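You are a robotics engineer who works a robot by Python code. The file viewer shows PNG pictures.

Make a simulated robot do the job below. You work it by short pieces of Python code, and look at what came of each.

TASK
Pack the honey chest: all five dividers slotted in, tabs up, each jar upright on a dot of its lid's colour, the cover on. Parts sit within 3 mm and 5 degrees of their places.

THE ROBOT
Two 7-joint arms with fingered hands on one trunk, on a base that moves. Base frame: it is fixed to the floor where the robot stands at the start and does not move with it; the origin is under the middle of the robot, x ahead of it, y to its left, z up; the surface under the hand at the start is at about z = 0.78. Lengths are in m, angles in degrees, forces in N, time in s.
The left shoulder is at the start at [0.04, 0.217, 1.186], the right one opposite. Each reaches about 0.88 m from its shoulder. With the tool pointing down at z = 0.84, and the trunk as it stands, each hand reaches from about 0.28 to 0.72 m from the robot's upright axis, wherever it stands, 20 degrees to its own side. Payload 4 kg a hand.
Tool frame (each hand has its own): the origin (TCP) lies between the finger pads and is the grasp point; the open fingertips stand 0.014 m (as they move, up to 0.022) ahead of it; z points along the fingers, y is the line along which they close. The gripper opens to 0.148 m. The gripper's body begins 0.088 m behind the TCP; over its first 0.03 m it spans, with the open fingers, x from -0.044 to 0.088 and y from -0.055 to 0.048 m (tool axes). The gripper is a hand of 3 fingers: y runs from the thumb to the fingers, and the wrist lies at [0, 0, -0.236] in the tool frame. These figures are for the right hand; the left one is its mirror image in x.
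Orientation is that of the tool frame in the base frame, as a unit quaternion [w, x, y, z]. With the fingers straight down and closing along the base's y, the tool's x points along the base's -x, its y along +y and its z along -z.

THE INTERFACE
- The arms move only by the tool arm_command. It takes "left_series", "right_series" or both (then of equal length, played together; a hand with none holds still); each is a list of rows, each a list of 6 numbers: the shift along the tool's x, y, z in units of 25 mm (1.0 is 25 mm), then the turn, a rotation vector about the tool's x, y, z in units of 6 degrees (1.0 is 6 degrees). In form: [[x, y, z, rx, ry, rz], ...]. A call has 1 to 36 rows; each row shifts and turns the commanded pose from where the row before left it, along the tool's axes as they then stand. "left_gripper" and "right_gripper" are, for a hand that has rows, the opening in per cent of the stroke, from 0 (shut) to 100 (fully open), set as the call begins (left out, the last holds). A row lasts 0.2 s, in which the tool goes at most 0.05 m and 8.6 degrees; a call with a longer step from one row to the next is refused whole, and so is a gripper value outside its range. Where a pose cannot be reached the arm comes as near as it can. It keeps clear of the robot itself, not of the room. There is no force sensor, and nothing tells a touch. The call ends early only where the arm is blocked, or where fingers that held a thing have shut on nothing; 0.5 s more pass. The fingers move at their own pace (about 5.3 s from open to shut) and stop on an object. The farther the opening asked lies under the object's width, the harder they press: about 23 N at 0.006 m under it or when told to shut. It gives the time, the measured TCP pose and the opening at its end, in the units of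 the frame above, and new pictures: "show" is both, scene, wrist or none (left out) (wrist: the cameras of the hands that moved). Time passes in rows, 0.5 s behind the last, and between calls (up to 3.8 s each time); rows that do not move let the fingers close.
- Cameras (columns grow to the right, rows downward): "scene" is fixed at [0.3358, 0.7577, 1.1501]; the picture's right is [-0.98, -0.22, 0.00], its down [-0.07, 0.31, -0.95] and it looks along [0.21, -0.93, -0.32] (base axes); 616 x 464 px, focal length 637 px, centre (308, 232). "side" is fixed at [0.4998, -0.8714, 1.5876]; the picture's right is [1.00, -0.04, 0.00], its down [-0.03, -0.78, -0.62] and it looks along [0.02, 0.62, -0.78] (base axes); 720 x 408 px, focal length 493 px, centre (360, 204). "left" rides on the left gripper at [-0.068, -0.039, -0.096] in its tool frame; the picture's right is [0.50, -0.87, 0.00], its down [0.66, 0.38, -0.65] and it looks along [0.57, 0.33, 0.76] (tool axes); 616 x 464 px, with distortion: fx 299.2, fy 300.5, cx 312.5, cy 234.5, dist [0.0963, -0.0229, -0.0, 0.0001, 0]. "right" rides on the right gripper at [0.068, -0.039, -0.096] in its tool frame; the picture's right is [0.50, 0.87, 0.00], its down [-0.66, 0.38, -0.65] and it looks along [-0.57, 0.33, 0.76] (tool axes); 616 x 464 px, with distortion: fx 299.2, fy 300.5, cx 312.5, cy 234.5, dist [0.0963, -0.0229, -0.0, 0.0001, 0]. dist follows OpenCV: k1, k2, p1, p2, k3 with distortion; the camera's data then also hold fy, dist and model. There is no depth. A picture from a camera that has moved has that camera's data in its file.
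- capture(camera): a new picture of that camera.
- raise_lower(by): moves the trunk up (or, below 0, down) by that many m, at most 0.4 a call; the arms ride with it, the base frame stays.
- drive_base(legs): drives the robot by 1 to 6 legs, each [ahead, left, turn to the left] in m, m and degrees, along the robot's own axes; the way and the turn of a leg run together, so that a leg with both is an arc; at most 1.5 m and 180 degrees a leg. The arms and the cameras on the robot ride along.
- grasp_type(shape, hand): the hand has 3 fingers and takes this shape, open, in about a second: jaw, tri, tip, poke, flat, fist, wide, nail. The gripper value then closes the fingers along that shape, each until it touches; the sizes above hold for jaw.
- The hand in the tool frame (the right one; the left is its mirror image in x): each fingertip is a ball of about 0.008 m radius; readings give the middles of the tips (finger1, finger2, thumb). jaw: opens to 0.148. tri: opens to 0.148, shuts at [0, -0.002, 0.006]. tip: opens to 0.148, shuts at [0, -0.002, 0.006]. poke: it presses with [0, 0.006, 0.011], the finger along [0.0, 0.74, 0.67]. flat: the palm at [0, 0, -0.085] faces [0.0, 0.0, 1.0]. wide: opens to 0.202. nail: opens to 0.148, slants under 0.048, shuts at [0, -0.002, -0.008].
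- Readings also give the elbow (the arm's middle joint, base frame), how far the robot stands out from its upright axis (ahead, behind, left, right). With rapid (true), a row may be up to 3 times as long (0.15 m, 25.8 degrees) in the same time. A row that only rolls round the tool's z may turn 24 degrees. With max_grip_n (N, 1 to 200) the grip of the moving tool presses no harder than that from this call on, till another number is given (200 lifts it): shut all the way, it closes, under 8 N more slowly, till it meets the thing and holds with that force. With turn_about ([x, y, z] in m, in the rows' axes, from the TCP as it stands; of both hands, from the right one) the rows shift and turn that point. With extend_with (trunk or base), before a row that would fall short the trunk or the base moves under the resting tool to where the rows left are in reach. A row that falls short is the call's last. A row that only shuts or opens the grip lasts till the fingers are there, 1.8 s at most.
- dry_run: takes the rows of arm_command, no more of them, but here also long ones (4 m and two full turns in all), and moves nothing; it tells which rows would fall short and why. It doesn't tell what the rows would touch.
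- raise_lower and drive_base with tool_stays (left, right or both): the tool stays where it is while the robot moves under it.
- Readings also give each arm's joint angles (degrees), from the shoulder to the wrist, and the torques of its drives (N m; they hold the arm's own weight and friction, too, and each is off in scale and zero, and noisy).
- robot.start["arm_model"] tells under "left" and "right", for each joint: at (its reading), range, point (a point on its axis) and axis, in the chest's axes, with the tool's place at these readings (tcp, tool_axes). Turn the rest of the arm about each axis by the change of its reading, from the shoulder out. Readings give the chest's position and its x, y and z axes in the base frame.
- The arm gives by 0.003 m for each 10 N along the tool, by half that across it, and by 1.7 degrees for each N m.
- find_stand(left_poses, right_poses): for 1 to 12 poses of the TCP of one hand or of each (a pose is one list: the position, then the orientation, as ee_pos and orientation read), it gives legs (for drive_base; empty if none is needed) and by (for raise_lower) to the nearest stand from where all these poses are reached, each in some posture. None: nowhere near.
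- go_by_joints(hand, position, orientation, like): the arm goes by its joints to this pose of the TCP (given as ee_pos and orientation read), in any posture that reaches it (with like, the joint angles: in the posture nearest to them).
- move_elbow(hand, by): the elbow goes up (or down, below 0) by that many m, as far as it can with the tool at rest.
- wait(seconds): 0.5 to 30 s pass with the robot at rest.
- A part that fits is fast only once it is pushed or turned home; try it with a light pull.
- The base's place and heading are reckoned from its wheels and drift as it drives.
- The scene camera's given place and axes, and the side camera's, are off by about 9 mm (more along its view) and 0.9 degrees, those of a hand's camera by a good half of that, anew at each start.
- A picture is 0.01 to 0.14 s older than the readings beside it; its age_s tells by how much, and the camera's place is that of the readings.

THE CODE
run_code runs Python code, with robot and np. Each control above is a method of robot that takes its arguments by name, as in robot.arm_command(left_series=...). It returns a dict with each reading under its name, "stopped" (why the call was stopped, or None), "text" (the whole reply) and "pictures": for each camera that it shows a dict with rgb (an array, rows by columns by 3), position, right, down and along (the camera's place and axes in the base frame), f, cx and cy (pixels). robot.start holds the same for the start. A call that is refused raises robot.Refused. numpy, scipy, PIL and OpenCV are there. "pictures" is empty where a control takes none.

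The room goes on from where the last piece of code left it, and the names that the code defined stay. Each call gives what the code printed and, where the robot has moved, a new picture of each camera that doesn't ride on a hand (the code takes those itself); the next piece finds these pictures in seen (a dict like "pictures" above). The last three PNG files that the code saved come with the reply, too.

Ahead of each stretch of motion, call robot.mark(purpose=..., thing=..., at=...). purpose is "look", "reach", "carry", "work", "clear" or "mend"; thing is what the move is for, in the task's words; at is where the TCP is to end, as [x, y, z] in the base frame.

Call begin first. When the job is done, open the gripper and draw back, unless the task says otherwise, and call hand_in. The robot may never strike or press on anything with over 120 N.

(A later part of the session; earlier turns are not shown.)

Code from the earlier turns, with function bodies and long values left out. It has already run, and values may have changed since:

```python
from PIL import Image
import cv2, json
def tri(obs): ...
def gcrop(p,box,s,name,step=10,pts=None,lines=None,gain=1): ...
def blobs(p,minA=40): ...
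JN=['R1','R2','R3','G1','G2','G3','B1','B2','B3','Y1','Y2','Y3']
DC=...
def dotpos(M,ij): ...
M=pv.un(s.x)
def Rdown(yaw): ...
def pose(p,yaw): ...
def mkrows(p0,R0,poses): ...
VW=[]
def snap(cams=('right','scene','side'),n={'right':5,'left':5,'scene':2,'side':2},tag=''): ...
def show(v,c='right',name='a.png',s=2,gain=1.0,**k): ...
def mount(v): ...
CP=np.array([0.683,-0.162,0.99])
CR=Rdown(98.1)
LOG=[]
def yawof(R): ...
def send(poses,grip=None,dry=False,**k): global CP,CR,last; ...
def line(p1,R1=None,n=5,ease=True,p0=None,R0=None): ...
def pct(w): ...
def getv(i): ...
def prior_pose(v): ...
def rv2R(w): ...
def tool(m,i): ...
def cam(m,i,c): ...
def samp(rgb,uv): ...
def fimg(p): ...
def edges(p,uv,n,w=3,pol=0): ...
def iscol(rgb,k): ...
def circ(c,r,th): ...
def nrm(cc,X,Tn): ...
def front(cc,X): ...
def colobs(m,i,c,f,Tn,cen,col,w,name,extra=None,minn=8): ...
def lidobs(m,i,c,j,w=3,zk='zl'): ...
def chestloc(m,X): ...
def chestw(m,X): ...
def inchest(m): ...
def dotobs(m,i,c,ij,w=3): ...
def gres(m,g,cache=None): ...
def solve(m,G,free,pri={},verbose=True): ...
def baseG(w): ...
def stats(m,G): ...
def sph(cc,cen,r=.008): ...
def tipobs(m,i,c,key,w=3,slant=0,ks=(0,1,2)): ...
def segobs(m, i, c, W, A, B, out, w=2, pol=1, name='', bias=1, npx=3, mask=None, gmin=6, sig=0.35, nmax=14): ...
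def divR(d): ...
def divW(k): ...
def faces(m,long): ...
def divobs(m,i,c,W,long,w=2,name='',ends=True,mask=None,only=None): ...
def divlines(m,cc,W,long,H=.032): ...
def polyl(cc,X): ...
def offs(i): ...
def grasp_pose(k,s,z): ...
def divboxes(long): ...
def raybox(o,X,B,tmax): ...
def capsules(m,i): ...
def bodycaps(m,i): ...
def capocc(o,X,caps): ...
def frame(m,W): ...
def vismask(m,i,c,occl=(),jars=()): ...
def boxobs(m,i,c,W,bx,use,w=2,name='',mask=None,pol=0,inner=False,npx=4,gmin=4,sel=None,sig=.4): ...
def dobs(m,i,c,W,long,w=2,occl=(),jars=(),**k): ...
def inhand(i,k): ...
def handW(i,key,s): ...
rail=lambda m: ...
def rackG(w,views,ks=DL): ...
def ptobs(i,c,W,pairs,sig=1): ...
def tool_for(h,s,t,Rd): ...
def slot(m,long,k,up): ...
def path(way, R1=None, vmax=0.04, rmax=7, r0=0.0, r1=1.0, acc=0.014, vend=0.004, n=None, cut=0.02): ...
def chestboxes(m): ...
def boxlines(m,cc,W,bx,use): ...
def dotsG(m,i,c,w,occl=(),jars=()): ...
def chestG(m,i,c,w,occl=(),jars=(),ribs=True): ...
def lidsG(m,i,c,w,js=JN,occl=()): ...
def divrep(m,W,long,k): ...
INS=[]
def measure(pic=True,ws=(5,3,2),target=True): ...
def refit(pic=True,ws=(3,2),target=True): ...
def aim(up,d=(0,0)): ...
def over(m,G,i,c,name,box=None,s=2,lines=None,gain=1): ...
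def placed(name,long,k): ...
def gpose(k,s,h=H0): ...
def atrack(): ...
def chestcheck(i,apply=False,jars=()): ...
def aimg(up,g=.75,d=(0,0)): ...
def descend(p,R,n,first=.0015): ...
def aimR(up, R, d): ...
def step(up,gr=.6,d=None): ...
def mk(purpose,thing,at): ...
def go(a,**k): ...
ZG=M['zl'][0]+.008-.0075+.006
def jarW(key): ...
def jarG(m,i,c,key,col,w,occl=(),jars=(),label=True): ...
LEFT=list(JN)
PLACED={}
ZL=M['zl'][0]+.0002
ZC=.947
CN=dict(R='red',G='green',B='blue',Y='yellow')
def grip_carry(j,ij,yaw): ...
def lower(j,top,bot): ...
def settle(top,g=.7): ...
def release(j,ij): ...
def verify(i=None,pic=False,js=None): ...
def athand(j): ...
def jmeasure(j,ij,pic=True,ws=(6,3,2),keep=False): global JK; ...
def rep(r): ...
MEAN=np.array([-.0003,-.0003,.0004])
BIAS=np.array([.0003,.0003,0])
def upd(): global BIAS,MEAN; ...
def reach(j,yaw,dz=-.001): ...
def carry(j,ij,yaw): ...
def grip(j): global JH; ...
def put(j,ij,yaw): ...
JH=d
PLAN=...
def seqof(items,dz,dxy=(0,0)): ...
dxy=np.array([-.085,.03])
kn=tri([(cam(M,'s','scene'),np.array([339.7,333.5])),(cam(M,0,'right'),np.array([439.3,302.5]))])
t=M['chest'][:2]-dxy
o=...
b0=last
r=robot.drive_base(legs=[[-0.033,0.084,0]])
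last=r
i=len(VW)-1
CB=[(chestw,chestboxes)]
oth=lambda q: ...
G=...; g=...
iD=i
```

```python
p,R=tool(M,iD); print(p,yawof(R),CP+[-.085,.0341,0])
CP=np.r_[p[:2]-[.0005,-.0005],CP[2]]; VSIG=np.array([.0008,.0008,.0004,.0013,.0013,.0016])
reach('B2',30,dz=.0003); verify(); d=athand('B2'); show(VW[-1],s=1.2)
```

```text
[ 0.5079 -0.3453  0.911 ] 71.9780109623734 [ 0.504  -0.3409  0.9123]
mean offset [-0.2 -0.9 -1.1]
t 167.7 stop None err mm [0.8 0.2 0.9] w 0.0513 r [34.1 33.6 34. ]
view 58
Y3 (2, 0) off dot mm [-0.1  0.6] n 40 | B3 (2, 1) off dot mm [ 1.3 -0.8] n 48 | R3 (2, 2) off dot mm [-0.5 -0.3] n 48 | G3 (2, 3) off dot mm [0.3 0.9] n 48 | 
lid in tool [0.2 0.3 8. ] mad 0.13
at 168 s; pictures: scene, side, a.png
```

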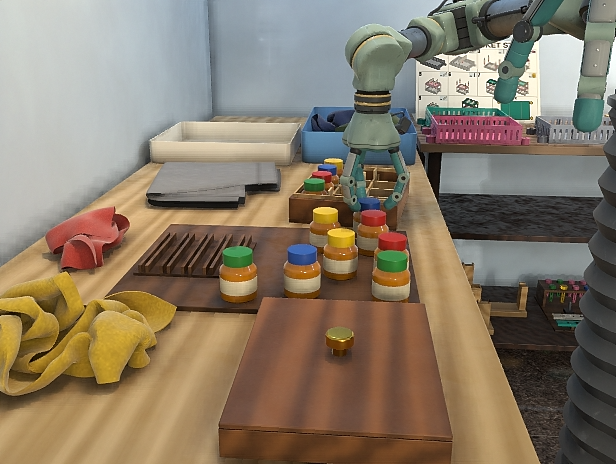

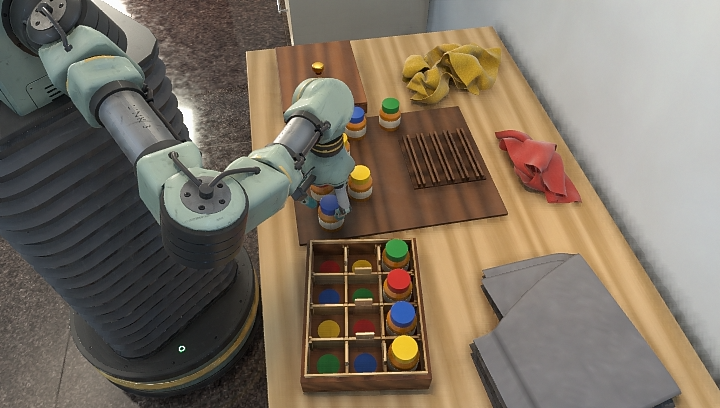

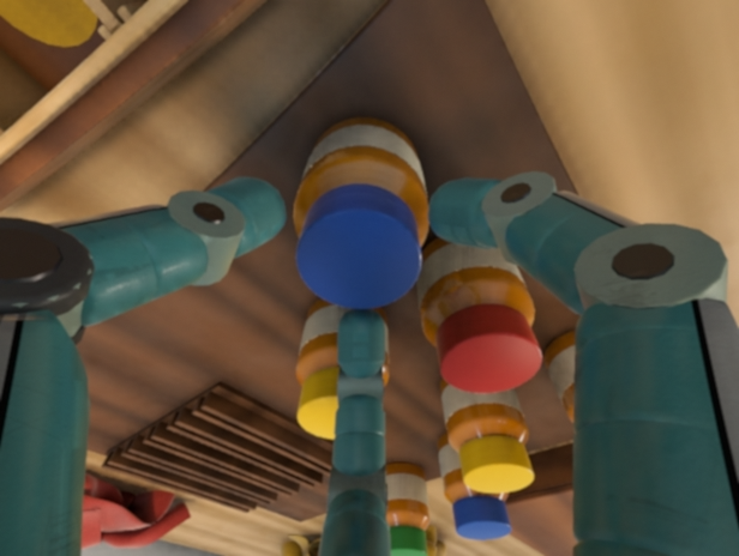

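```python
def grip(j,d,zt=.0055):
    global JH
    c=np.r_[.7*d[:2]*(np.linalg.norm(d[:2])>.0015),(d[2]-zt)*(abs(d[2]-zt)>.0012)]
    r=send([(CP+CR@c,CR)]*5,grip=0,max_grip_n=200); snap(('right',),n={'right':2}); JH=athand(j)
    assert .030<r['right_width']<.041 and JH[2]<.0085
grip('B2',d,.006); bot=put('B2',(1,0),0)
```

```text
t 168.9 stop None err mm [-0.1  1.2  0.2] w 0.0344 r [24.6 24.  25.5]
view 59
lid in tool [-0.1 -0.6  6. ] mad 0.14
mean offset [-0.2 -0.3 -0.4]
t 173.0 stop None err mm [-0.7  2.  -2. ] w 0.0347 r [23.6 24.3 25. ]
view 60
B2 (1, 0) lid [-0.8  0.8 60.9] base [-0.9  0.5 60.9] tilt [-0.3  0. ] in hand [-0.5 -0.2  6.1] offs [-1.4  0.1 -1.3] v [-0.6 -1.3  0.5] mad 0.19 0.25
t 174.7 stop None err mm [-0.6  0.5 -0.5] w 0.0347 r [23.6 24.3 25. ]
view 61
B2 (1, 0) lid [-0.6 -0.2  2.2] base [-0.6 -0.4  2.2] tilt [-0.3  0. ] in hand [-0.2 -0.2  5.4] offs [-1.  -0.4 -0.1] v [-0.1 -1.3 -0.1] mad 0.46 0.15
t 175.2 stop None err mm [-0.4  0.5 -0.1] w 0.0347 r [23.6 24.2 25. ]
view 62
B2 (1, 0) lid [-0.7  0.4  0.1] base [-0.8  0.2  0.1] tilt [-0.2  0.1] in hand [-0.1 -0.3  5.3] offs [-1.5 -0.1 -0.4] v [-1.  -1.5  0.2] mad 0.41 0.20
elbow [0.2483, -0.5575, 1.1094] [111.3, 125.0, -107.9, 80.4, -135.6, 106.1, 63.0]
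at 175 s; pictures: scene, side, a.png
```

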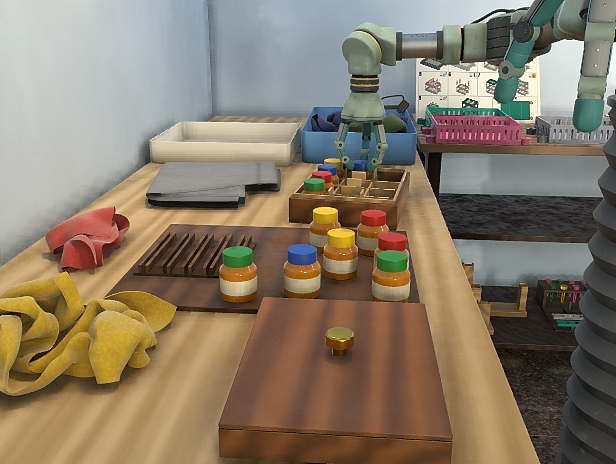

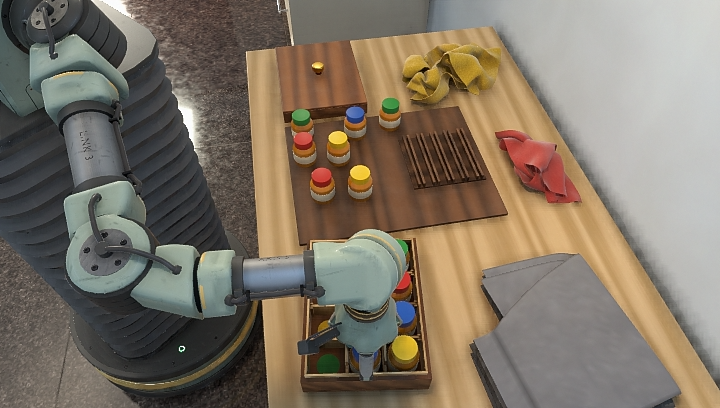

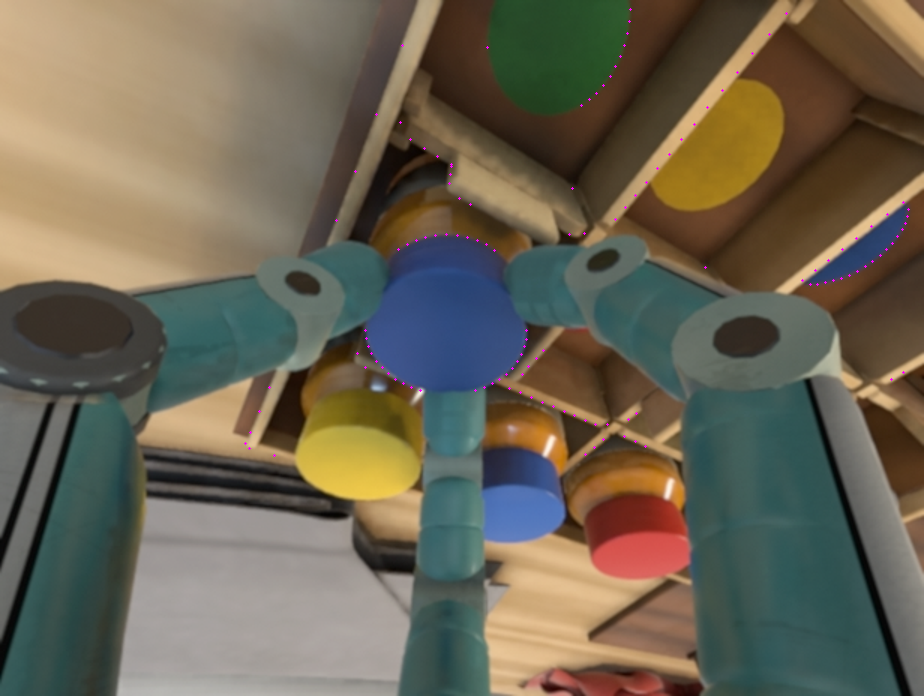

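```python
def release(j,ij,w=.045):
    mk('clear',CN[j[0]]+' jar',CP)
    r=send([(CP,CR)]*2,grip=pct(w)); PLACED[j]=ij; LEFT.remove(j); M['j'+j][2:]=[ZL,0,0]; return r
def upd():
    global MEAN,BIAS
    E=np.array([np.array(l[2]['right_ee_pos'])-l[0] for l in LOG[-7:]]); w=.8**np.arange(len(E))[::-1]
    MEAN=(E*w[:,None]).sum(0)/w.sum()-[.0007,.0011,.0001]; BIAS=-MEAN*[1,1,0]
release('B2',(1,0)); reach('R2',40,dz=0); i=verify(); d=athand('R2')
assert np.linalg.norm(d[:2])<.004 and all(np.linalg.norm(M['j'+j][:2]-dotpos(M,PLACED[j])[:2])<.0023 for j in PLACED)
grip('R2',d,.006); bot=put('R2',(1,1),30)
```

```text
t 176.5 stop None err mm [-0.4  0.2  0.2] w 0.0445 r [28.9 30.5 30.1]
t 180.0 stop None err mm [-0.2  2.4  0. ] w 0.0513 r [33.6 33.7 32.7]
view 63
Y3 (2, 0) off dot mm [-0.1  0.6] n 40 | B3 (2, 1) off dot mm [ 1.4 -0.9] n 47 | R3 (2, 2) off dot mm [-0.5 -0.3] n 48 | G3 (2, 3) off dot mm [0.4 0.9] n 48 | B2 (1, 0) off dot mm [-0.7  0.6] n 46 | 
lid in tool [ 0.1 -1.6  6.7] mad 0.15
t 181.5 stop None err mm [-0.5  1.7 -1. ] w 0.0359 r [24.5 24.5 24.8]
view 64
lid in tool [0.4 0.4 6.1] mad 0.10
t 185.6 stop None err mm [-0.8  1.  -0.1] w 0.0358 r [24.8 24.5 24.8]
view 65
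R2 (1, 1) lid [ 0.6 -0.2 61.3] base [ 0.  -0.2 61.3] tilt [0.1 0.6] in hand [0.2 0.4 6.8] offs [-0.8 -0.1 -0.1] v [-0.1 -1.2  0.1] mad 0.29 0.16
t 187.4 stop None err mm [-1.9  1.3 -0.7] w 0.0358 r [24.8 24.5 24.8]
view 66
R2 (1, 1) lid [-0.2 -0.5  1.7] base [-0.6 -0.4  1.7] tilt [0.1 0.5] in hand [0.4 0.3 6.2] offs [-1.3 -0.2 -0.1] v [ 0.9 -0.9  0.3] mad 0.37 0.22
elbow [0.2581, -0.5644, 1.1259] [105.5, 122.7, -108.6, 91.3, -130.5, 101.9, 47.8]
at 187 s; pictures: scene, side, a.png
```

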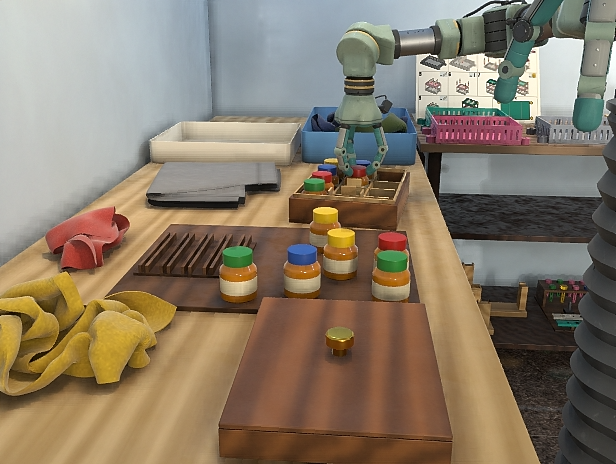

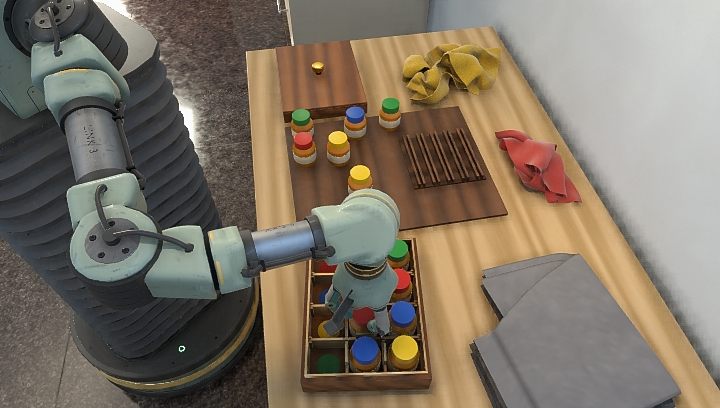

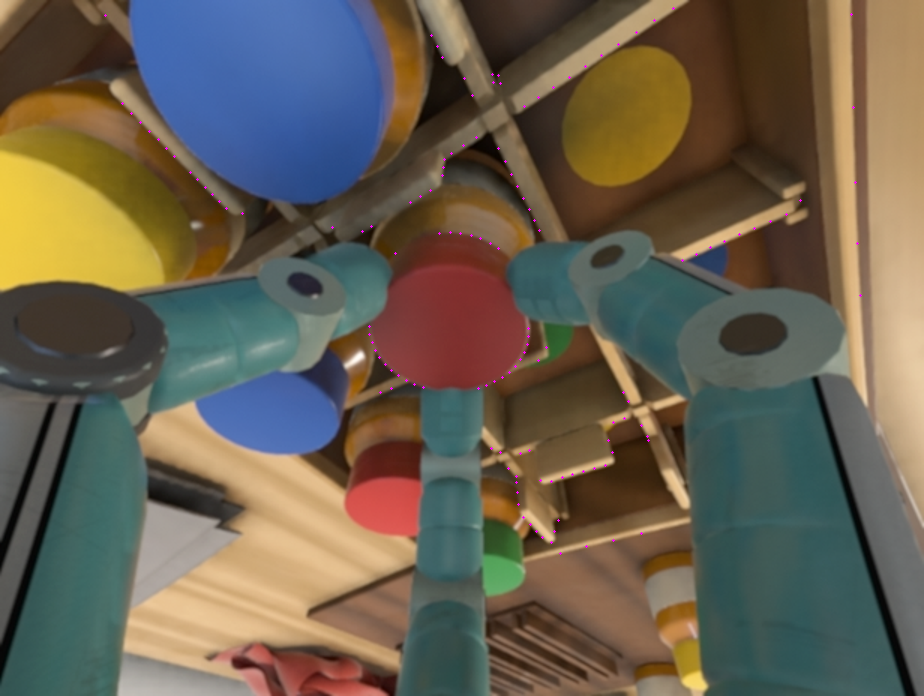

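```python
def release(j,ij,w=.045):
    mk('clear',CN[j[0]]+' jar',CP); dz=M['j'+j][2]-ZL
    r=send([(CP-[0,0,dz-.0005],CR)]*3 if dz>.0012 else [(CP,CR)]*2,grip=pct(w)); PLACED[j]=ij; LEFT.remove(j); M['j'+j][2:]=[ZL,0,0]; return r
def put(j,ij,yaw):
    assert DC[ij]==j[0] and ij not in PLACED.values()
    upd(); carry(j,ij,yaw); top,bot=jmeasure(j,ij,pic=False)
    assert np.linalg.norm(bot[:2])<.006 and np.linalg.norm(M['j'+j][3:5])<.06 and abs(top[2]-.063)<.007
    lower(j,top,bot); top,bot=jmeasure(j,ij,keep=True)
    assert top[2]<.004
    if np.linalg.norm(bot[:2])>.0016 or top[2]>.0022:
        settle(bot); top,bot=jmeasure(j,ij,keep=True)
    print('elbow',last['right_elbow'],last['right_joint angles']); return bot
def nxt(pj,pij,j,y0,ij,y1,zt):
    release(pj,pij); reach(j,y0,dz=zt-.0062); i=verify(); d=athand(j)
    assert np.linalg.norm(d[:2])<.004 and all(np.linalg.norm(M['j'+q][:2]-dotpos(M,PLACED[q])[:2])<.0023 for q in PLACED)
    grip(j,d,zt); return put(j,ij,y1)
bot=nxt('R2',(1,1),'G2',55,(1,2),30,.0058)
```

```text
t 188.5 stop None err mm [-0.5  2.3 -0.3] w 0.0438 r [30.2 29.2 29. ]
t 192.9 stop None err mm [-0.  -0.3  0.5] w 0.0512 r [33.  32.9 33.1]
view 67
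Y3 (2, 0) off dot mm [-0.1  0.6] n 40 | B3 (2, 1) off dot mm [ 1.4 -0.8] n 48 | R3 (2, 2) off dot mm [-0.5 -0.3] n 48 | G3 (2, 3) off dot mm [0.3 0.9] n 48 | B2 (1, 0) off dot mm [-0.7  0.6] n 48 | R2 (1, 1) off dot mm [-0.  -1.2] n 41 | 
lid in tool [-1.   0.9  6.6] mad 0.17
t 195.4 stop None err mm [ 0.1 -0.4  0.3] w 0.0358 r [23.1 26.  24.1]
view 68
lid in tool [-1.5  1.1  6. ] mad 0.17
t 200.2 stop None err mm [-1.5  1.3 -0.6] w 0.0362 r [23.1 26.  22.7]
view 69
G2 (1, 2) lid [ 0.   1.1 62.6] base [ 0.6  0.6 62.6] tilt [-0.5 -0.6] in hand [-1.3  1.5  5.7] offs [-0.8  0.4  0. ] v [ 0.2 -1.   0.4] mad 0.16 0.18
t 202.3 stop None err mm [-1.1  0.8  0.4] w 0.0362 r [23.1 26.  22.7]
view 70
G2 (1, 2) lid [-0.6 -1.   1.1] base [-0.8 -1.   1.1] tilt [-0.1  0.2] in hand [-1.3  1.4  5.3] offs [-1.5 -0.9  0.4] v [ 0.  -2.1 -0.4] mad 0.23 0.20
elbow [0.2677, -0.5493, 1.0928] [117.2, 122.2, -114.0, 98.7, -139.9, 111.7, 52.2]
at 202 s; pictures: scene, side, a.png
```

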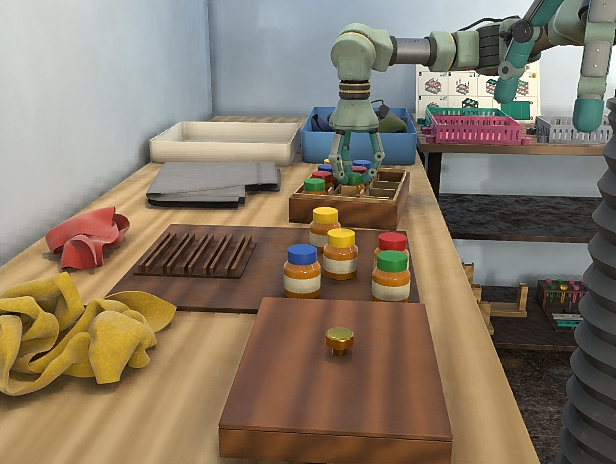

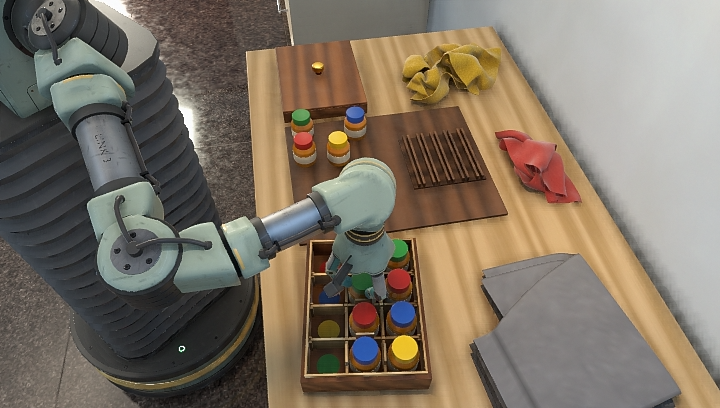

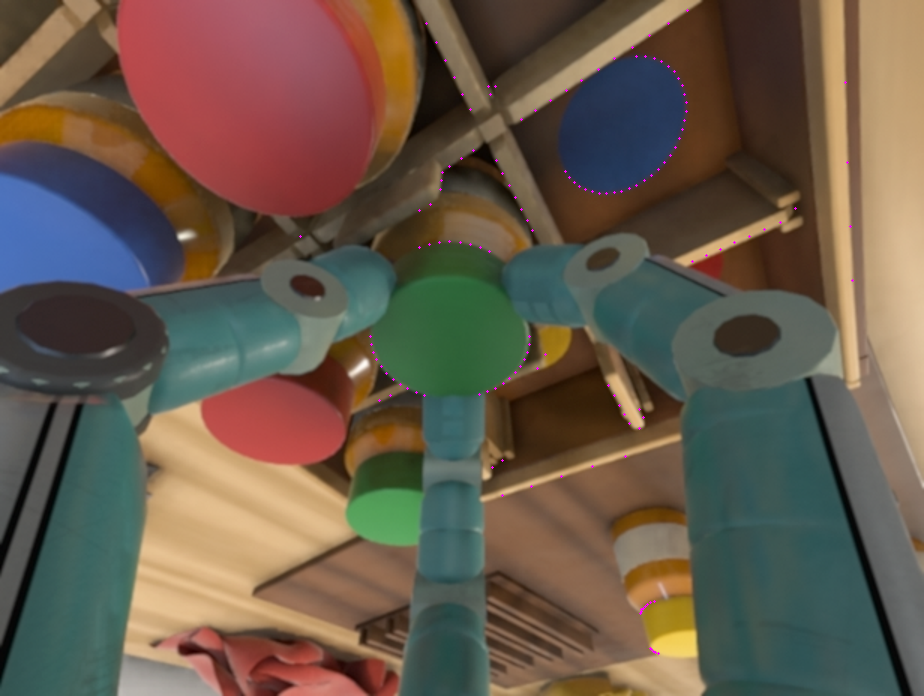

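```python
bot=nxt('G2',(1,2),'Y2',55,(1,3),60,.0058)
```

```text
t 203.5 stop None err mm [-2.3  0.  -0.1] w 0.0445 r [29.9 30.1 29.6]
t 206.5 stop None err mm [ 0.   0.2 -2.1] w 0.0513 r [33.4 33.2 33.9]
view 71
Y3 (2, 0) off dot mm [-0.1  0.6] n 40 | B3 (2, 1) off dot mm [ 1.6 -0.8] n 47 | R3 (2, 2) off dot mm [-0.4 -0.3] n 48 | G3 (2, 3) off dot mm [0.5 0.9] n 48 | B2 (1, 0) off dot mm [-0.5  0.6] n 47 | R2 (1, 1) off dot mm [-0.2 -1.1] n 43 | G2 (1, 2) off dot mm [-0.4 -0.5] n 47 | 
lid in tool [-0.9  0.2  4.6] mad 0.22
t 208.4 stop None err mm [-0.3 -0.  -2.1] w 0.0354 r [23.9 26.  24.1]
view 72
lid in tool [-1.4  0.4  4.4] mad 0.22
t 211.8 stop None err mm [-1.1 -0.6  1. ] w 0.0354 r [23.6 26.  24.1]
view 73
Y2 (1, 3) lid [ 0.9 -1.2 65. ] base [ 0.7 -1.4 65. ] tilt [-0.3  0.2] in hand [-1.5  0.5  4.4] offs [-0.6 -2.2  1.1] v [ 0.8 -1.1 -0.4] mad 0.28 0.13
t 213.4 stop None err mm [ 0.9  0.  -0.6] w 0.0354 r [23.6 26.  24.1]
view 74
Y2 (1, 3) lid [1.  0.5 1.2] base [0.8 0.1 1.2] tilt [-0.3  0.2] in hand [-1.5  0.4  4.4] offs [-0.2 -1.   0.8] v [-0.5 -1.1  0.7] mad 0.49 0.21
elbow [0.2979, -0.5359, 1.1053] [115.7, 116.6, -118.4, 105.6, -136.2, 106.8, 37.3]
at 213 s; pictures: scene, side, a.png
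```

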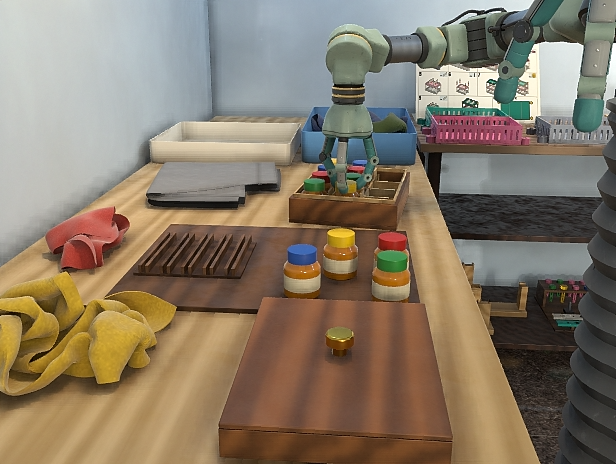

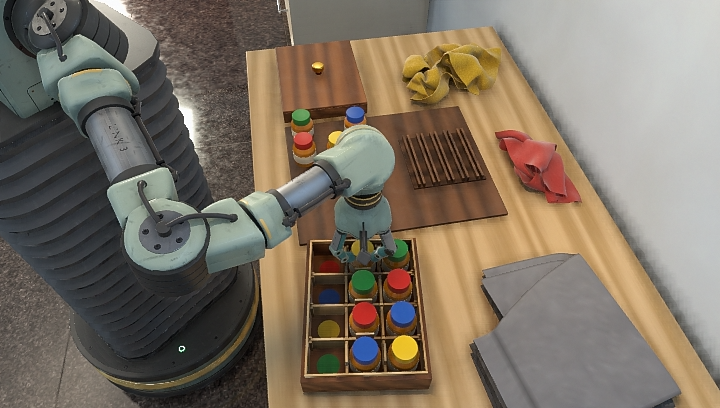

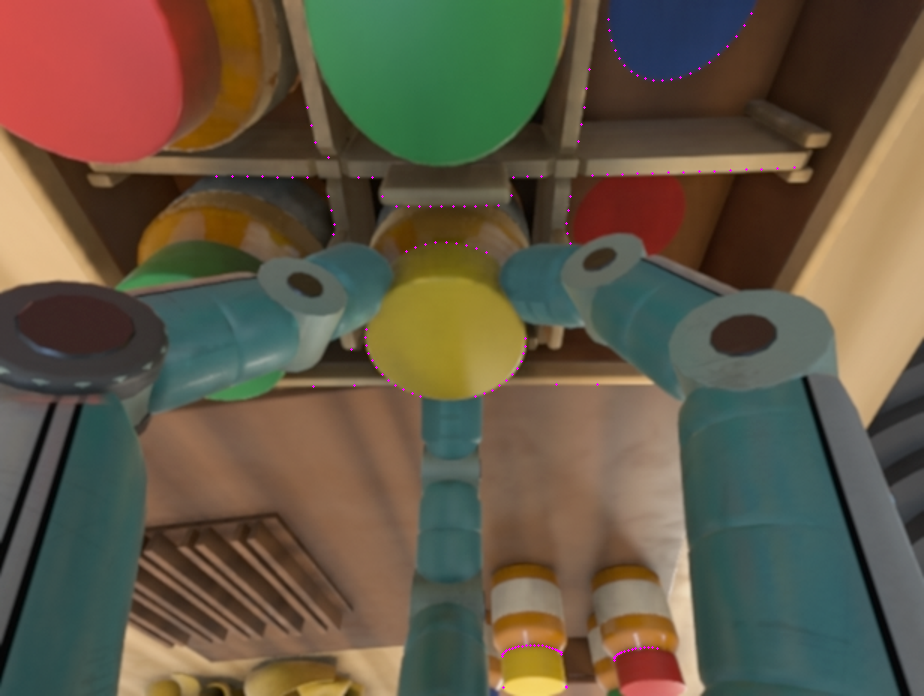

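```python
M['jY2'][2]=ZL+.001
bot=nxt('Y2',(1,3),'G1',65,(0,0),35,.005)
```

```text
t 215.4 stop None err mm [ 1.1  0.5 -0.8] w 0.0434 r [26.5 29.1 29. ]
t 218.8 stop None err mm [-1.1 -2.3 -2. ] w 0.0514 r [32.2 33.  34. ]
view 75
Y3 (2, 0) off dot mm [-0.   0.6] n 40 | B3 (2, 1) off dot mm [ 1.4 -0.8] n 47 | R3 (2, 2) off dot mm [-0.5 -0.3] n 48 | G3 (2, 3) off dot mm [0.4 1. ] n 48 | B2 (1, 0) off dot mm [-0.7  0.6] n 48 | R2 (1, 1) off dot mm [ 0.5 -1.5] n 39 | G2 (1, 2) off dot mm [-0.4 -0.5] n 47 | Y2 (1, 3) off dot mm [ 1.7 -0. ] n 42 | 
lid in tool [-0.8 -0.3  4.6] mad 0.16
t 220.8 stop None err mm [-0.9 -1.4 -1.9] w 0.0366 r [23.  25.3 24.6]
view 76
lid in tool [-1.7 -0.1  3.3] mad 0.13
t 226.2 stop None err mm [-1.7  0.8 -0.3] w 0.0366 r [22.2 25.3 24.6]
view 77
G1 (0, 0) lid [-0.9  2.3 63.5] base [-1.4  1.9 63.5] tilt [-0.4  0.5] in hand [-2.   0.   3.9] offs [-2.1  0.1 -0.9] v [-0.5 -1.1 -0.4] mad 0.23 0.18
t 227.9 stop None err mm [ 1.1  0.2 -1. ] w 0.0366 r [23.5 25.3 24.3]
view 78
G1 (0, 0) lid [1.4 0.4 1. ] base [1.  0.1 1.1] tilt [-0.3  0.4] in hand [-1.7  0.2  3.4] offs [ 0.1 -0.9 -0.9] v [-0.2 -1.3  0.2] mad 0.62 0.14
elbow [0.1871, -0.5764, 1.099] [108.1, 134.6, -104.4, 93.4, -137.6, 108.3, 29.8]
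at 228 s; pictures: scene, side, a.png
```

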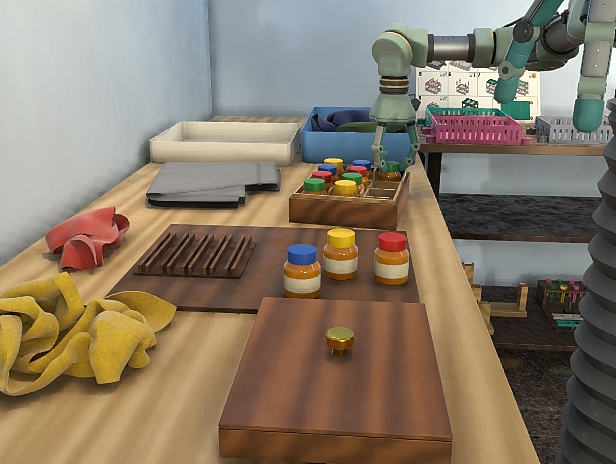

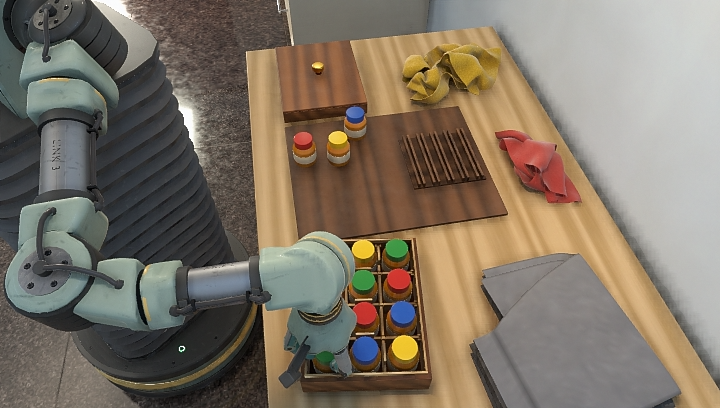

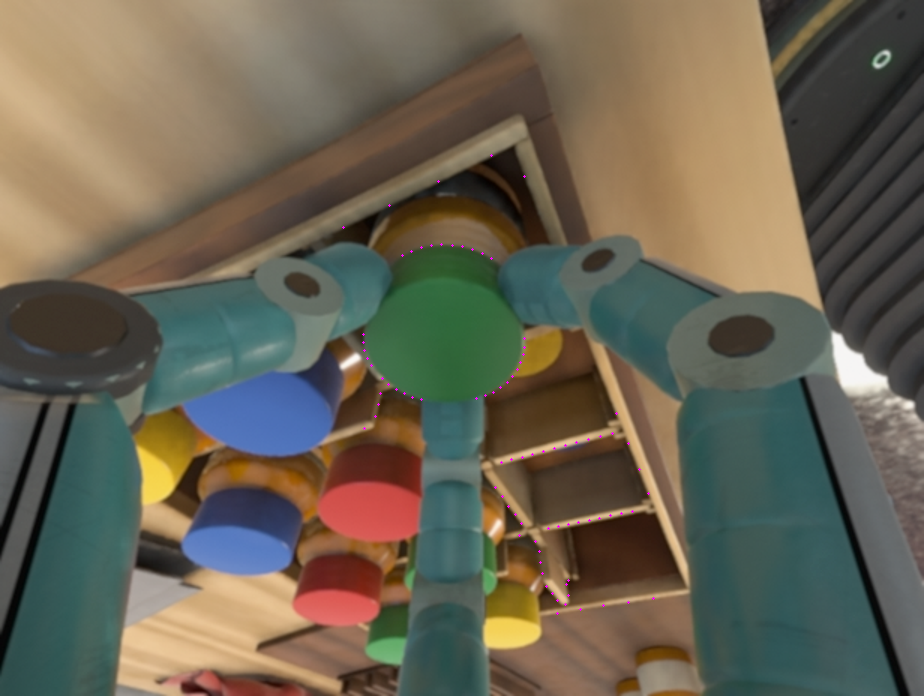

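```python
_jm=jmeasure
def jmeasure(*a,**k):
    global LEFT
    keepL=LEFT; LEFT=list(JN)
    try: return _jm(*a,**k)
    finally: LEFT=keepL
top,bot=jmeasure('G1',(0,0),keep=True,pic=False)
if np.linalg.norm(bot[:2])<.0018:
    bot=nxt('G1',(0,0),'Y1',60,(0,1),45,.005)
```

```text
view 79
G1 (0, 0) lid [1.5 0.4 1.2] base [1.1 0.1 1.2] tilt [-0.3  0.4] in hand [-1.8  0.3  3.6] offs [ 0.1 -0.9 -0.5] v [-0.2 -1.4  0.5] mad 0.35 0.13
t 229.1 stop None err mm [-0.4  0.2 -0.8] w 0.0436 r [28.5 29.2 29.4]
t 233.1 stop None err mm [0.3 1.7 0.1] w 0.0509 r [33.6 33.8 33.3]
view 80
Y3 (2, 0) off dot mm [-0.1  0.6] n 40 | B3 (2, 1) off dot mm [ 1.3 -0.7] n 48 | R3 (2, 2) off dot mm [-0.5 -0.3] n 48 | G3 (2, 3) off dot mm [0.2 1.1] n 48 | B2 (1, 0) off dot mm [-0.7  0.5] n 47 | R2 (1, 1) off dot mm [-0.2 -1.1] n 43 | G2 (1, 2) off dot mm [-0.3 -0.5] n 47 | Y2 (1, 3) off dot mm [1.4 0.3] n 46 | G1 (0, 0) off dot mm [1.5 0.3] n 46 | 
lid in tool [ 1.5 -0.4  5.4] mad 0.15
t 234.7 stop None err mm [-1.2  0.5 -0.7] w 0.0352 r [24.4 25.6 24.3]
view 81
lid in tool [-1.1  0.6  4.8] mad 0.20
t 237.1 stop stopped in row 9 (right hand): the held thing left the tool; the commanded pose is now the measured one err mm [  9.4 298.8  26.6] w 0.0024 r [11.5 12.5  6.9]
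time: 237.1
left_ee_pos: [0.2238, 0.2299, 1.0947]
left_orientation: [-0.002, -0.417, 0.909, 0.001]
left_width: 0.1477
left_shape: jaw
left_fingertips: [[-0.0714, 0.0408, 0.0052], [0.0708, 0.0407, 0.0051], [0.001, -0.0823, 0.0062]]
left_joint angles: [108.4, 13.4, -87.4, 94.4, -110.9, 117.2, -47.1]
left_joint torques: [17.15, 0.36, 6.74, -1.41, 0.1, 0.17, -0.03]
left_elbow: [-0.0298, 0.3555, 1.2986]
right_ee_pos: [0.4787, -0.1998, 0.9433]
right_orientation: [0.001, -0.463, 0.887, -0.003]
right_width: 0.0024
right_shape: jaw
right_fingertips: [[0.0104, 0.0049, 0.006], [-0.011, 0.0059, 0.0059], [-0.0004, -0.0069, 0.0053]]
right_joint angles: [117.8, 96.4, -114.8, 125.8, -129.5, 115.2, 75.9]
right_joint torques: [4.11, -8.83, 6.48, 0.46, -0.08, 0.05, 0.03]
right_elbow: [0.3928, -0.4704, 1.1631]
right joints allow a turn about the tool's z of: [100.0, -250.0]
trunk travel left (down, up): [-0.352, 0.154]
robot x, y, heading: [-0.069, -0.1114, 49.2]
stands out: [0.548, 0.276, 0.327, 0.652]
chest position: [-0.0672, -0.1116, 1.1801]
chest axes: [[0.653, 0.7573, -0.0039], [-0.7573, 0.653, 0.0018], [0.0039, 0.0017, 1.0]]
stopped in row 9 (right hand): the held thing left the tool; the commanded pose is now the measured one
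Traceback (most recent call last):
  File "code77", line 17, in nxt
    grip(j,d,zt); return put(j,ij,y1)
                         ~~~^^^^^^^^^
  File "code77", line 7, in put
    upd(); carry(j,ij,yaw); top,bot=jmeasure(j,ij,pic=False)
           ~~~~~^^^^^^^^^^
  File "code70", line 6, in carry
    return go([(CP+[0,0,.002],CR)]+a)
  File "code46", line 6, in go
    r=send(a,**k); assert not r['stopped']; return r
                          ^^^^^^^^^^^^^^^^
AssertionError
at 237 s; pictures: scene, side
```

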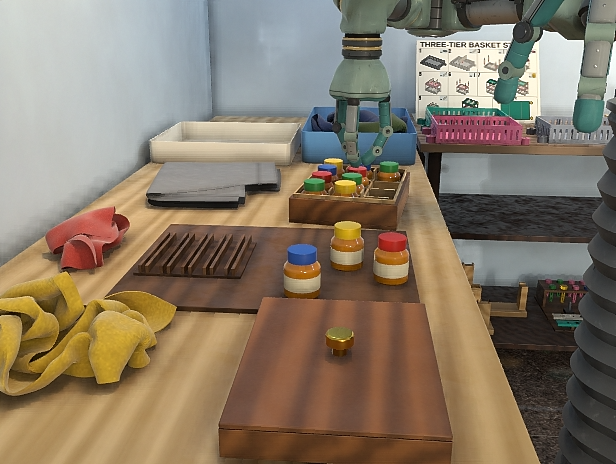

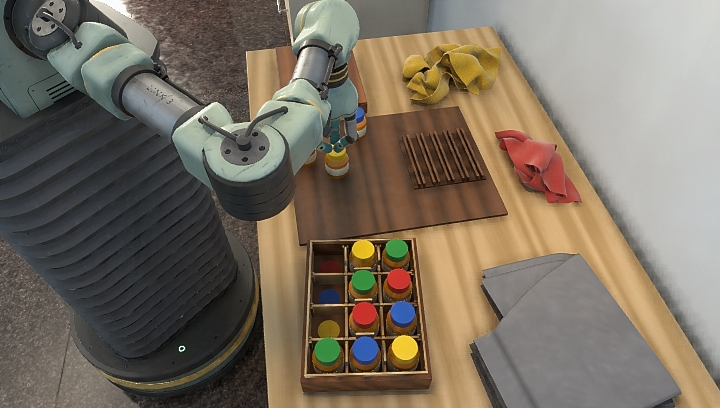

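```python
LOG.pop()
v=snap(); i=len(VW)-1; M[f'v{i}']=np.zeros(6)
b=[x for x in blobs(v['scene'],60) if x[0]=='Y' and 330<x[1][0]<365 and x[1][1]>215]; print(b)
q=cam(M,i,'scene').onz(np.array([347.2,230.5]),ZL); print(q); M['jY1']=np.r_[q,0,0]
for j in LEFT:
    old=M['j'+j].copy()
    for w in (3,2,1.5):
        G=jarG(M,i,'scene','j'+j,j[0],w,jars=oth(j))+jarG(M,i,'side','j'+j,j[0],w,jars=oth(j))+(jarG(M,i,'right','j'+j,j[0],2*w,jars=oth(j)) if w<3 else [])
        solve(M,G,['j'+j],{'j'+j:(old,np.array([.01,.01,.002,.05,.05]))},verbose=False)
    print(j,M['j'+j],old)
G=sum([jarG(M,i,'right','j'+j,j[0],2,jars=oth(j)) for j in LEFT],[]); stats(M,G); over(M,G,i,'right','a.png',s=1.7)
gcrop(v['scene'],(270,200,430,310),8,'b.png',step=0)
ims=[np.array(gcrop(VW[k]['right'],(200,85,400,300),2.6,None,step=0,gain=1.3)) for k in (72,76,81)]
Image.fromarray(np.hstack(ims)).save('c.png')
print(tool(M,i),yawof(tool(M,i)[1]))
for l in LOG[-22:]: print(l[2]['time'],l[2]['right_width'],l[2]['right_fingertips'])
```

```text
view 82
[('Y', array([347.9553, 233.0528]), array([335, 227,  25,  12, 246], dtype=int32))]
[ 0.4789 -0.1255  0.8484]
R1 [ 0.407  -0.0927  0.8481 -0.0093  0.0044] [ 0.4072 -0.0924  0.8482  0.      0.    ]
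B1 [ 0.5181 -0.0103  0.8484 -0.0065 -0.0023] [ 0.5189 -0.0108  0.8482  0.      0.    ]
Y1 [ 0.4777 -0.126   0.8487 -0.0112 -0.0102] [ 0.4789 -0.1255  0.8484  0.      0.    ]
(82, 'right') 40 mad 0.12
(array([ 0.4784, -0.1995,  0.9433]), array([[-0.571 , -0.8209,  0.0042],
       [-0.8209,  0.571 , -0.0024],
       [-0.0004, -0.0048, -1.    ]])) 55.17706276733992
180.0 0.0513 [[0.0288, 0.0174, 0.0058], [-0.0289, 0.0174, 0.0065], [0.0001, -0.0327, 0.006]]
181.5 0.0359 [[0.0209, 0.0127, 0.0059], [-0.0213, 0.0121, 0.0046], [0.0001, -0.0248, 0.0045]]
185.6 0.0358 [[0.021, 0.0131, 0.0048], [-0.0213, 0.0121, 0.0046], [0.0001, -0.0248, 0.0045]]
187.4 0.0358 [[0.021, 0.0131, 0.0048], [-0.0213, 0.0121, 0.0046], [0.0001, -0.0248, 0.0045]]
188.5 0.0438 [[0.0261, 0.0151, 0.0062], [-0.0251, 0.015, 0.0056], [-0.0003, -0.029, 0.0059]]
192.9 0.0512 [[0.0284, 0.0169, 0.0061], [-0.0283, 0.0167, 0.0057], [0.0006, -0.0331, 0.0059]]
195.4 0.0358 [[0.0194, 0.0125, 0.0049], [-0.0222, 0.0136, 0.0047], [-0.0002, -0.0241, 0.0048]]
200.2 0.0362 [[0.0194, 0.0125, 0.0049], [-0.0222, 0.0136, 0.0047], [0.0002, -0.0227, 0.0043]]
202.3 0.0362 [[0.0194, 0.0125, 0.0049], [-0.0222, 0.0136, 0.0047], [0.0002, -0.0227, 0.0043]]
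203.5 0.0445 [[0.0259, 0.0149, 0.0066], [-0.026, 0.0151, 0.0056], [-0.0002, -0.0296, 0.005]]
206.5 0.0513 [[0.0289, 0.0167, 0.0057], [-0.0289, 0.0164, 0.0055], [0.0005, -0.0339, 0.0062]]
208.4 0.0354 [[0.0208, 0.0118, 0.0064], [-0.0223, 0.0133, 0.0047], [-0.0004, -0.0241, 0.0049]]
211.8 0.0354 [[0.0201, 0.0124, 0.0052], [-0.0223, 0.0133, 0.0047], [-0.0004, -0.0241, 0.0049]]
213.4 0.0354 [[0.0201, 0.0124, 0.0052], [-0.0223, 0.0133, 0.0047], [-0.0004, -0.0241, 0.0049]]
215.4 0.0434 [[0.023, 0.0131, 0.007], [-0.025, 0.0148, 0.0056], [-0.0005, -0.029, 0.0048]]
218.8 0.0514 [[0.028, 0.0158, 0.0059], [-0.0287, 0.0162, 0.0064], [-0.0001, -0.034, 0.006]]
220.8 0.0366 [[0.0204, 0.0107, 0.0049], [-0.0221, 0.0123, 0.0049], [0.0003, -0.0246, 0.0048]]
226.2 0.0366 [[0.0192, 0.0111, 0.0048], [-0.0221, 0.0123, 0.0049], [0.0003, -0.0246, 0.0048]]
227.9 0.0366 [[0.02, 0.0123, 0.0049], [-0.0221, 0.0123, 0.0049], [-0.0008, -0.0243, 0.0047]]
229.1 0.0436 [[0.0248, 0.014, 0.0059], [-0.025, 0.0151, 0.0066], [-0.0002, -0.0294, 0.0052]]
233.1 0.0509 [[0.0288, 0.0174, 0.0056], [-0.0294, 0.0167, 0.0067], [0.0, -0.0333, 0.0059]]
234.7 0.0352 [[0.021, 0.0124, 0.0063], [-0.0219, 0.0133, 0.0059], [-0.0001, -0.0243, 0.0054]]
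at 237 s; pictures: a.png, b.png, c.png
```

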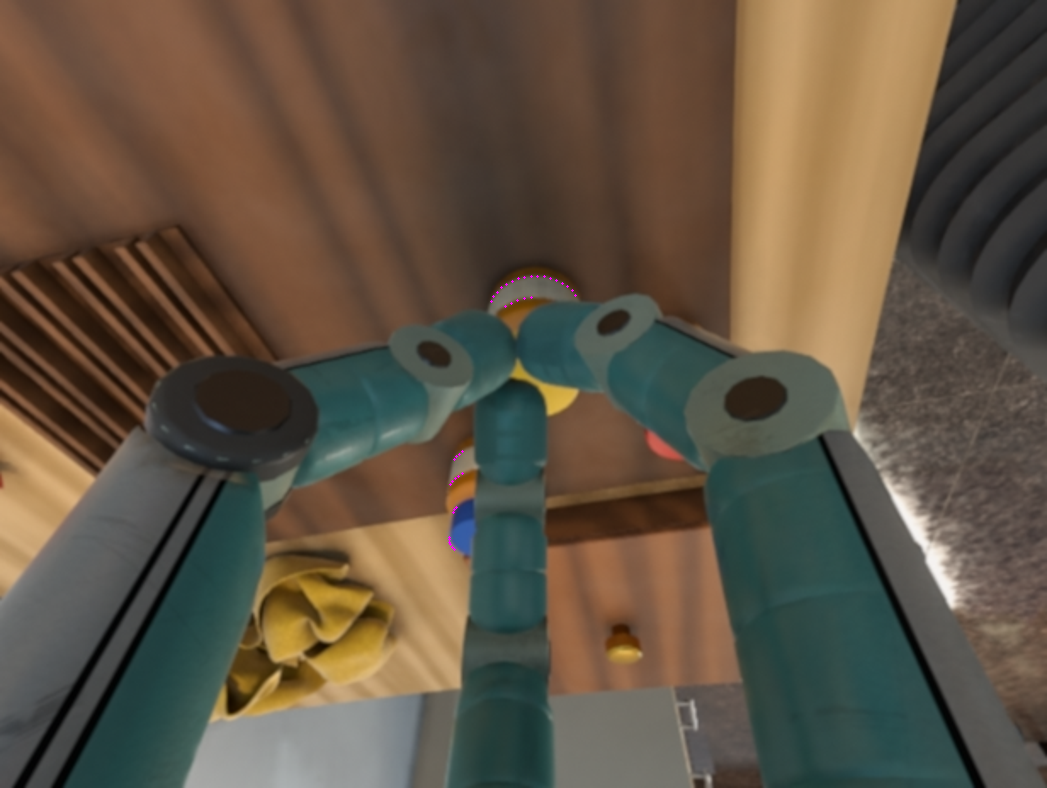

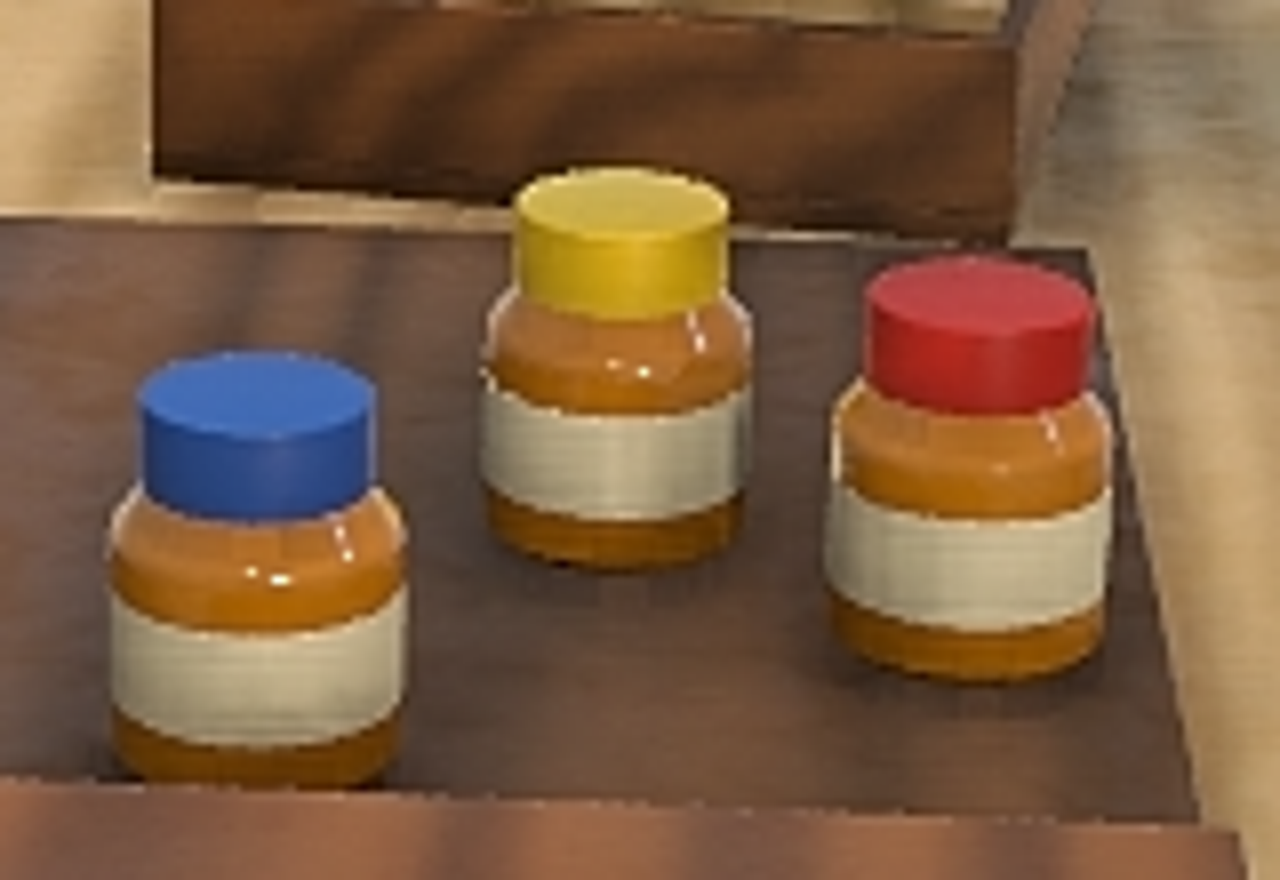

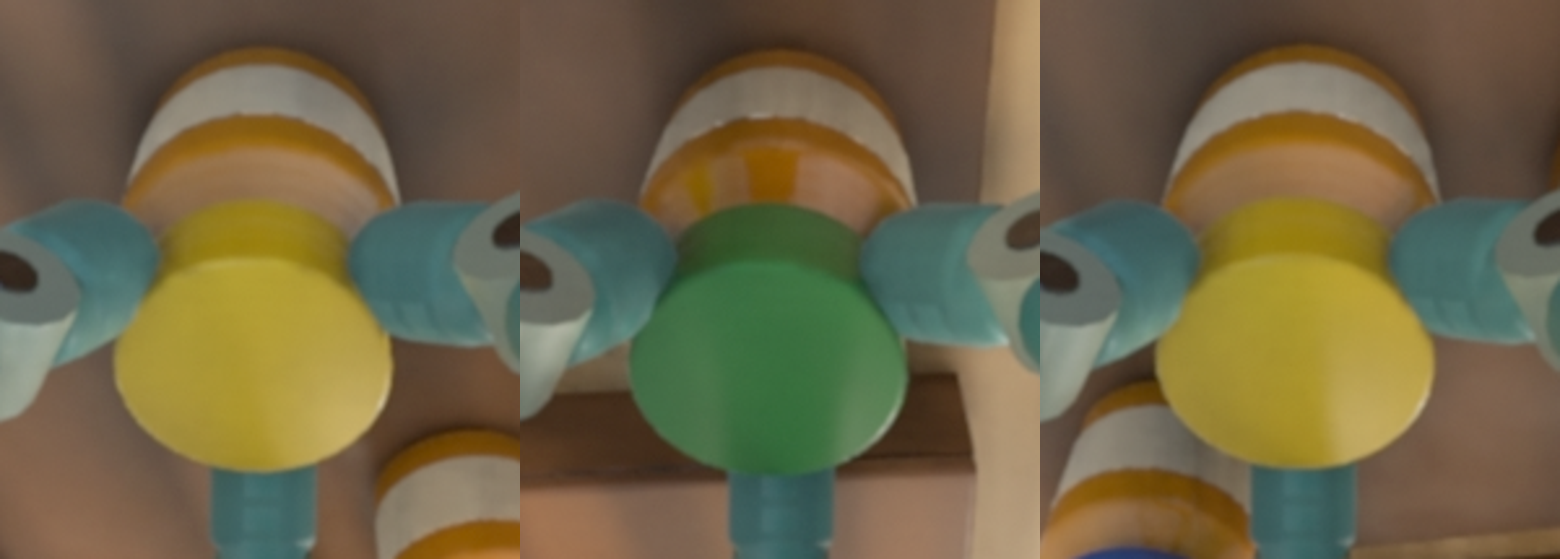

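```python
ref=VW[72]['right']['rgb']
TB={'tj':(178,172,232,235),'f1j':(372,155,432,215),'tk':(10,190,112,250),'f1k':(446,195,556,255)}
def pins(i):
    o={}; g=lambda im:(lambda a:np.sqrt(np.hypot(cv2.Sobel(a,cv2.CV_32F,1,0),cv2.Sobel(a,cv2.CV_32F,0,1)).sum(2)))(cv2.GaussianBlur(im.astype(np.float32),(0,0),1))
    A=g(VW[i]['right']['rgb']); B=g(ref)
    for k,(x0,y0,x1,y1) in {'tj':(186,177,220,203),'f1j':(384,160,416,186),'tk':(10,196,96,240),'f1k':(468,205,524,242)}.items():
        X0=max(0,x0-14);Y0=y0-12; Rm=cv2.matchTemplate(A[Y0:y1+12,X0:x1+14],B[y0:y1,x0:x1],cv2.TM_CCOEFF_NORMED)
        Rm=cv2.resize(Rm,None,fx=9,fy=9,interpolation=cv2.INTER_CUBIC); yy,xx=np.unravel_index(Rm.argmax(),Rm.shape); o[k]=np.array([X0+(xx-4)/9-x0,Y0+(yy-4)/9-y0])
    return 'joint gap %.1f knuckle gap %.1f  jy %.1f ky %.1f'%(o['f1j'][0]-o['tj'][0],o['f1k'][0]-o['tk'][0],(o['f1j'][1]+o['tj'][1])/2,(o['f1k'][1]+o['tk'][1])/2)
for nm,ii in [('Y3',(41,42)),('B3',(46,47)),('R3',(50,51)),('G3',(54,55)),('B2',(59,60)),('R2',(64,65)),('G2',(68,69)),('Y2',(72,73)),('G1',(76,77)),('Y1',(81,))]:
    for i in ii: print(nm,i,pins(i))
```

```text
Y3 41 joint gap -1.8 knuckle gap -5.7  jy -0.2 ky 0.2
Y3 42 joint gap -1.8 knuckle gap -5.3  jy -0.1 ky 0.3
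B3 46 joint gap 4.3 knuckle gap 2.4  jy -0.2 ky 0.7
B3 47 joint gap 4.1 knuckle gap 2.2  jy 0.2 ky 0.8
R3 50 joint gap -2.8 knuckle gap -4.0  jy 2.9 ky 1.5
R3 51 joint gap -3.3 knuckle gap -6.4  jy 2.0 ky 1.2
G3 54 joint gap 1.3 knuckle gap -1.0  jy 0.2 ky 0.6
G3 55 joint gap 0.3 knuckle gap -2.0  jy -0.6 ky 0.1
B2 59 joint gap 4.9 knuckle gap 4.1  jy -1.3 ky -0.3
B2 60 joint gap 2.8 knuckle gap 1.4  jy 0.4 ky 0.6
R2 64 joint gap 4.9 knuckle gap 6.8  jy -0.4 ky -0.2
R2 65 joint gap 4.1 knuckle gap 5.4  jy -0.7 ky -0.3
G2 68 joint gap -1.0 knuckle gap -0.3  jy 0.3 ky -0.2
G2 69 joint gap -0.2 knuckle gap 0.2  jy 0.8 ky 0.3
Y2 72 joint gap -0.3 knuckle gap 0.0  jy 0.2 ky 0.0
Y2 73 joint gap -1.1 knuckle gap -1.6  jy 0.3 ky 0.2
G1 76 joint gap -0.2 knuckle gap 2.6  jy 0.1 ky -0.3
G1 77 joint gap 0.0 knuckle gap 2.7  jy 0.3 ky -0.1
Y1 81 joint gap -0.1 knuckle gap 0.1  jy -0.2 ky -0.2
at 237 s; pictures: none, as the robot has not moved
```

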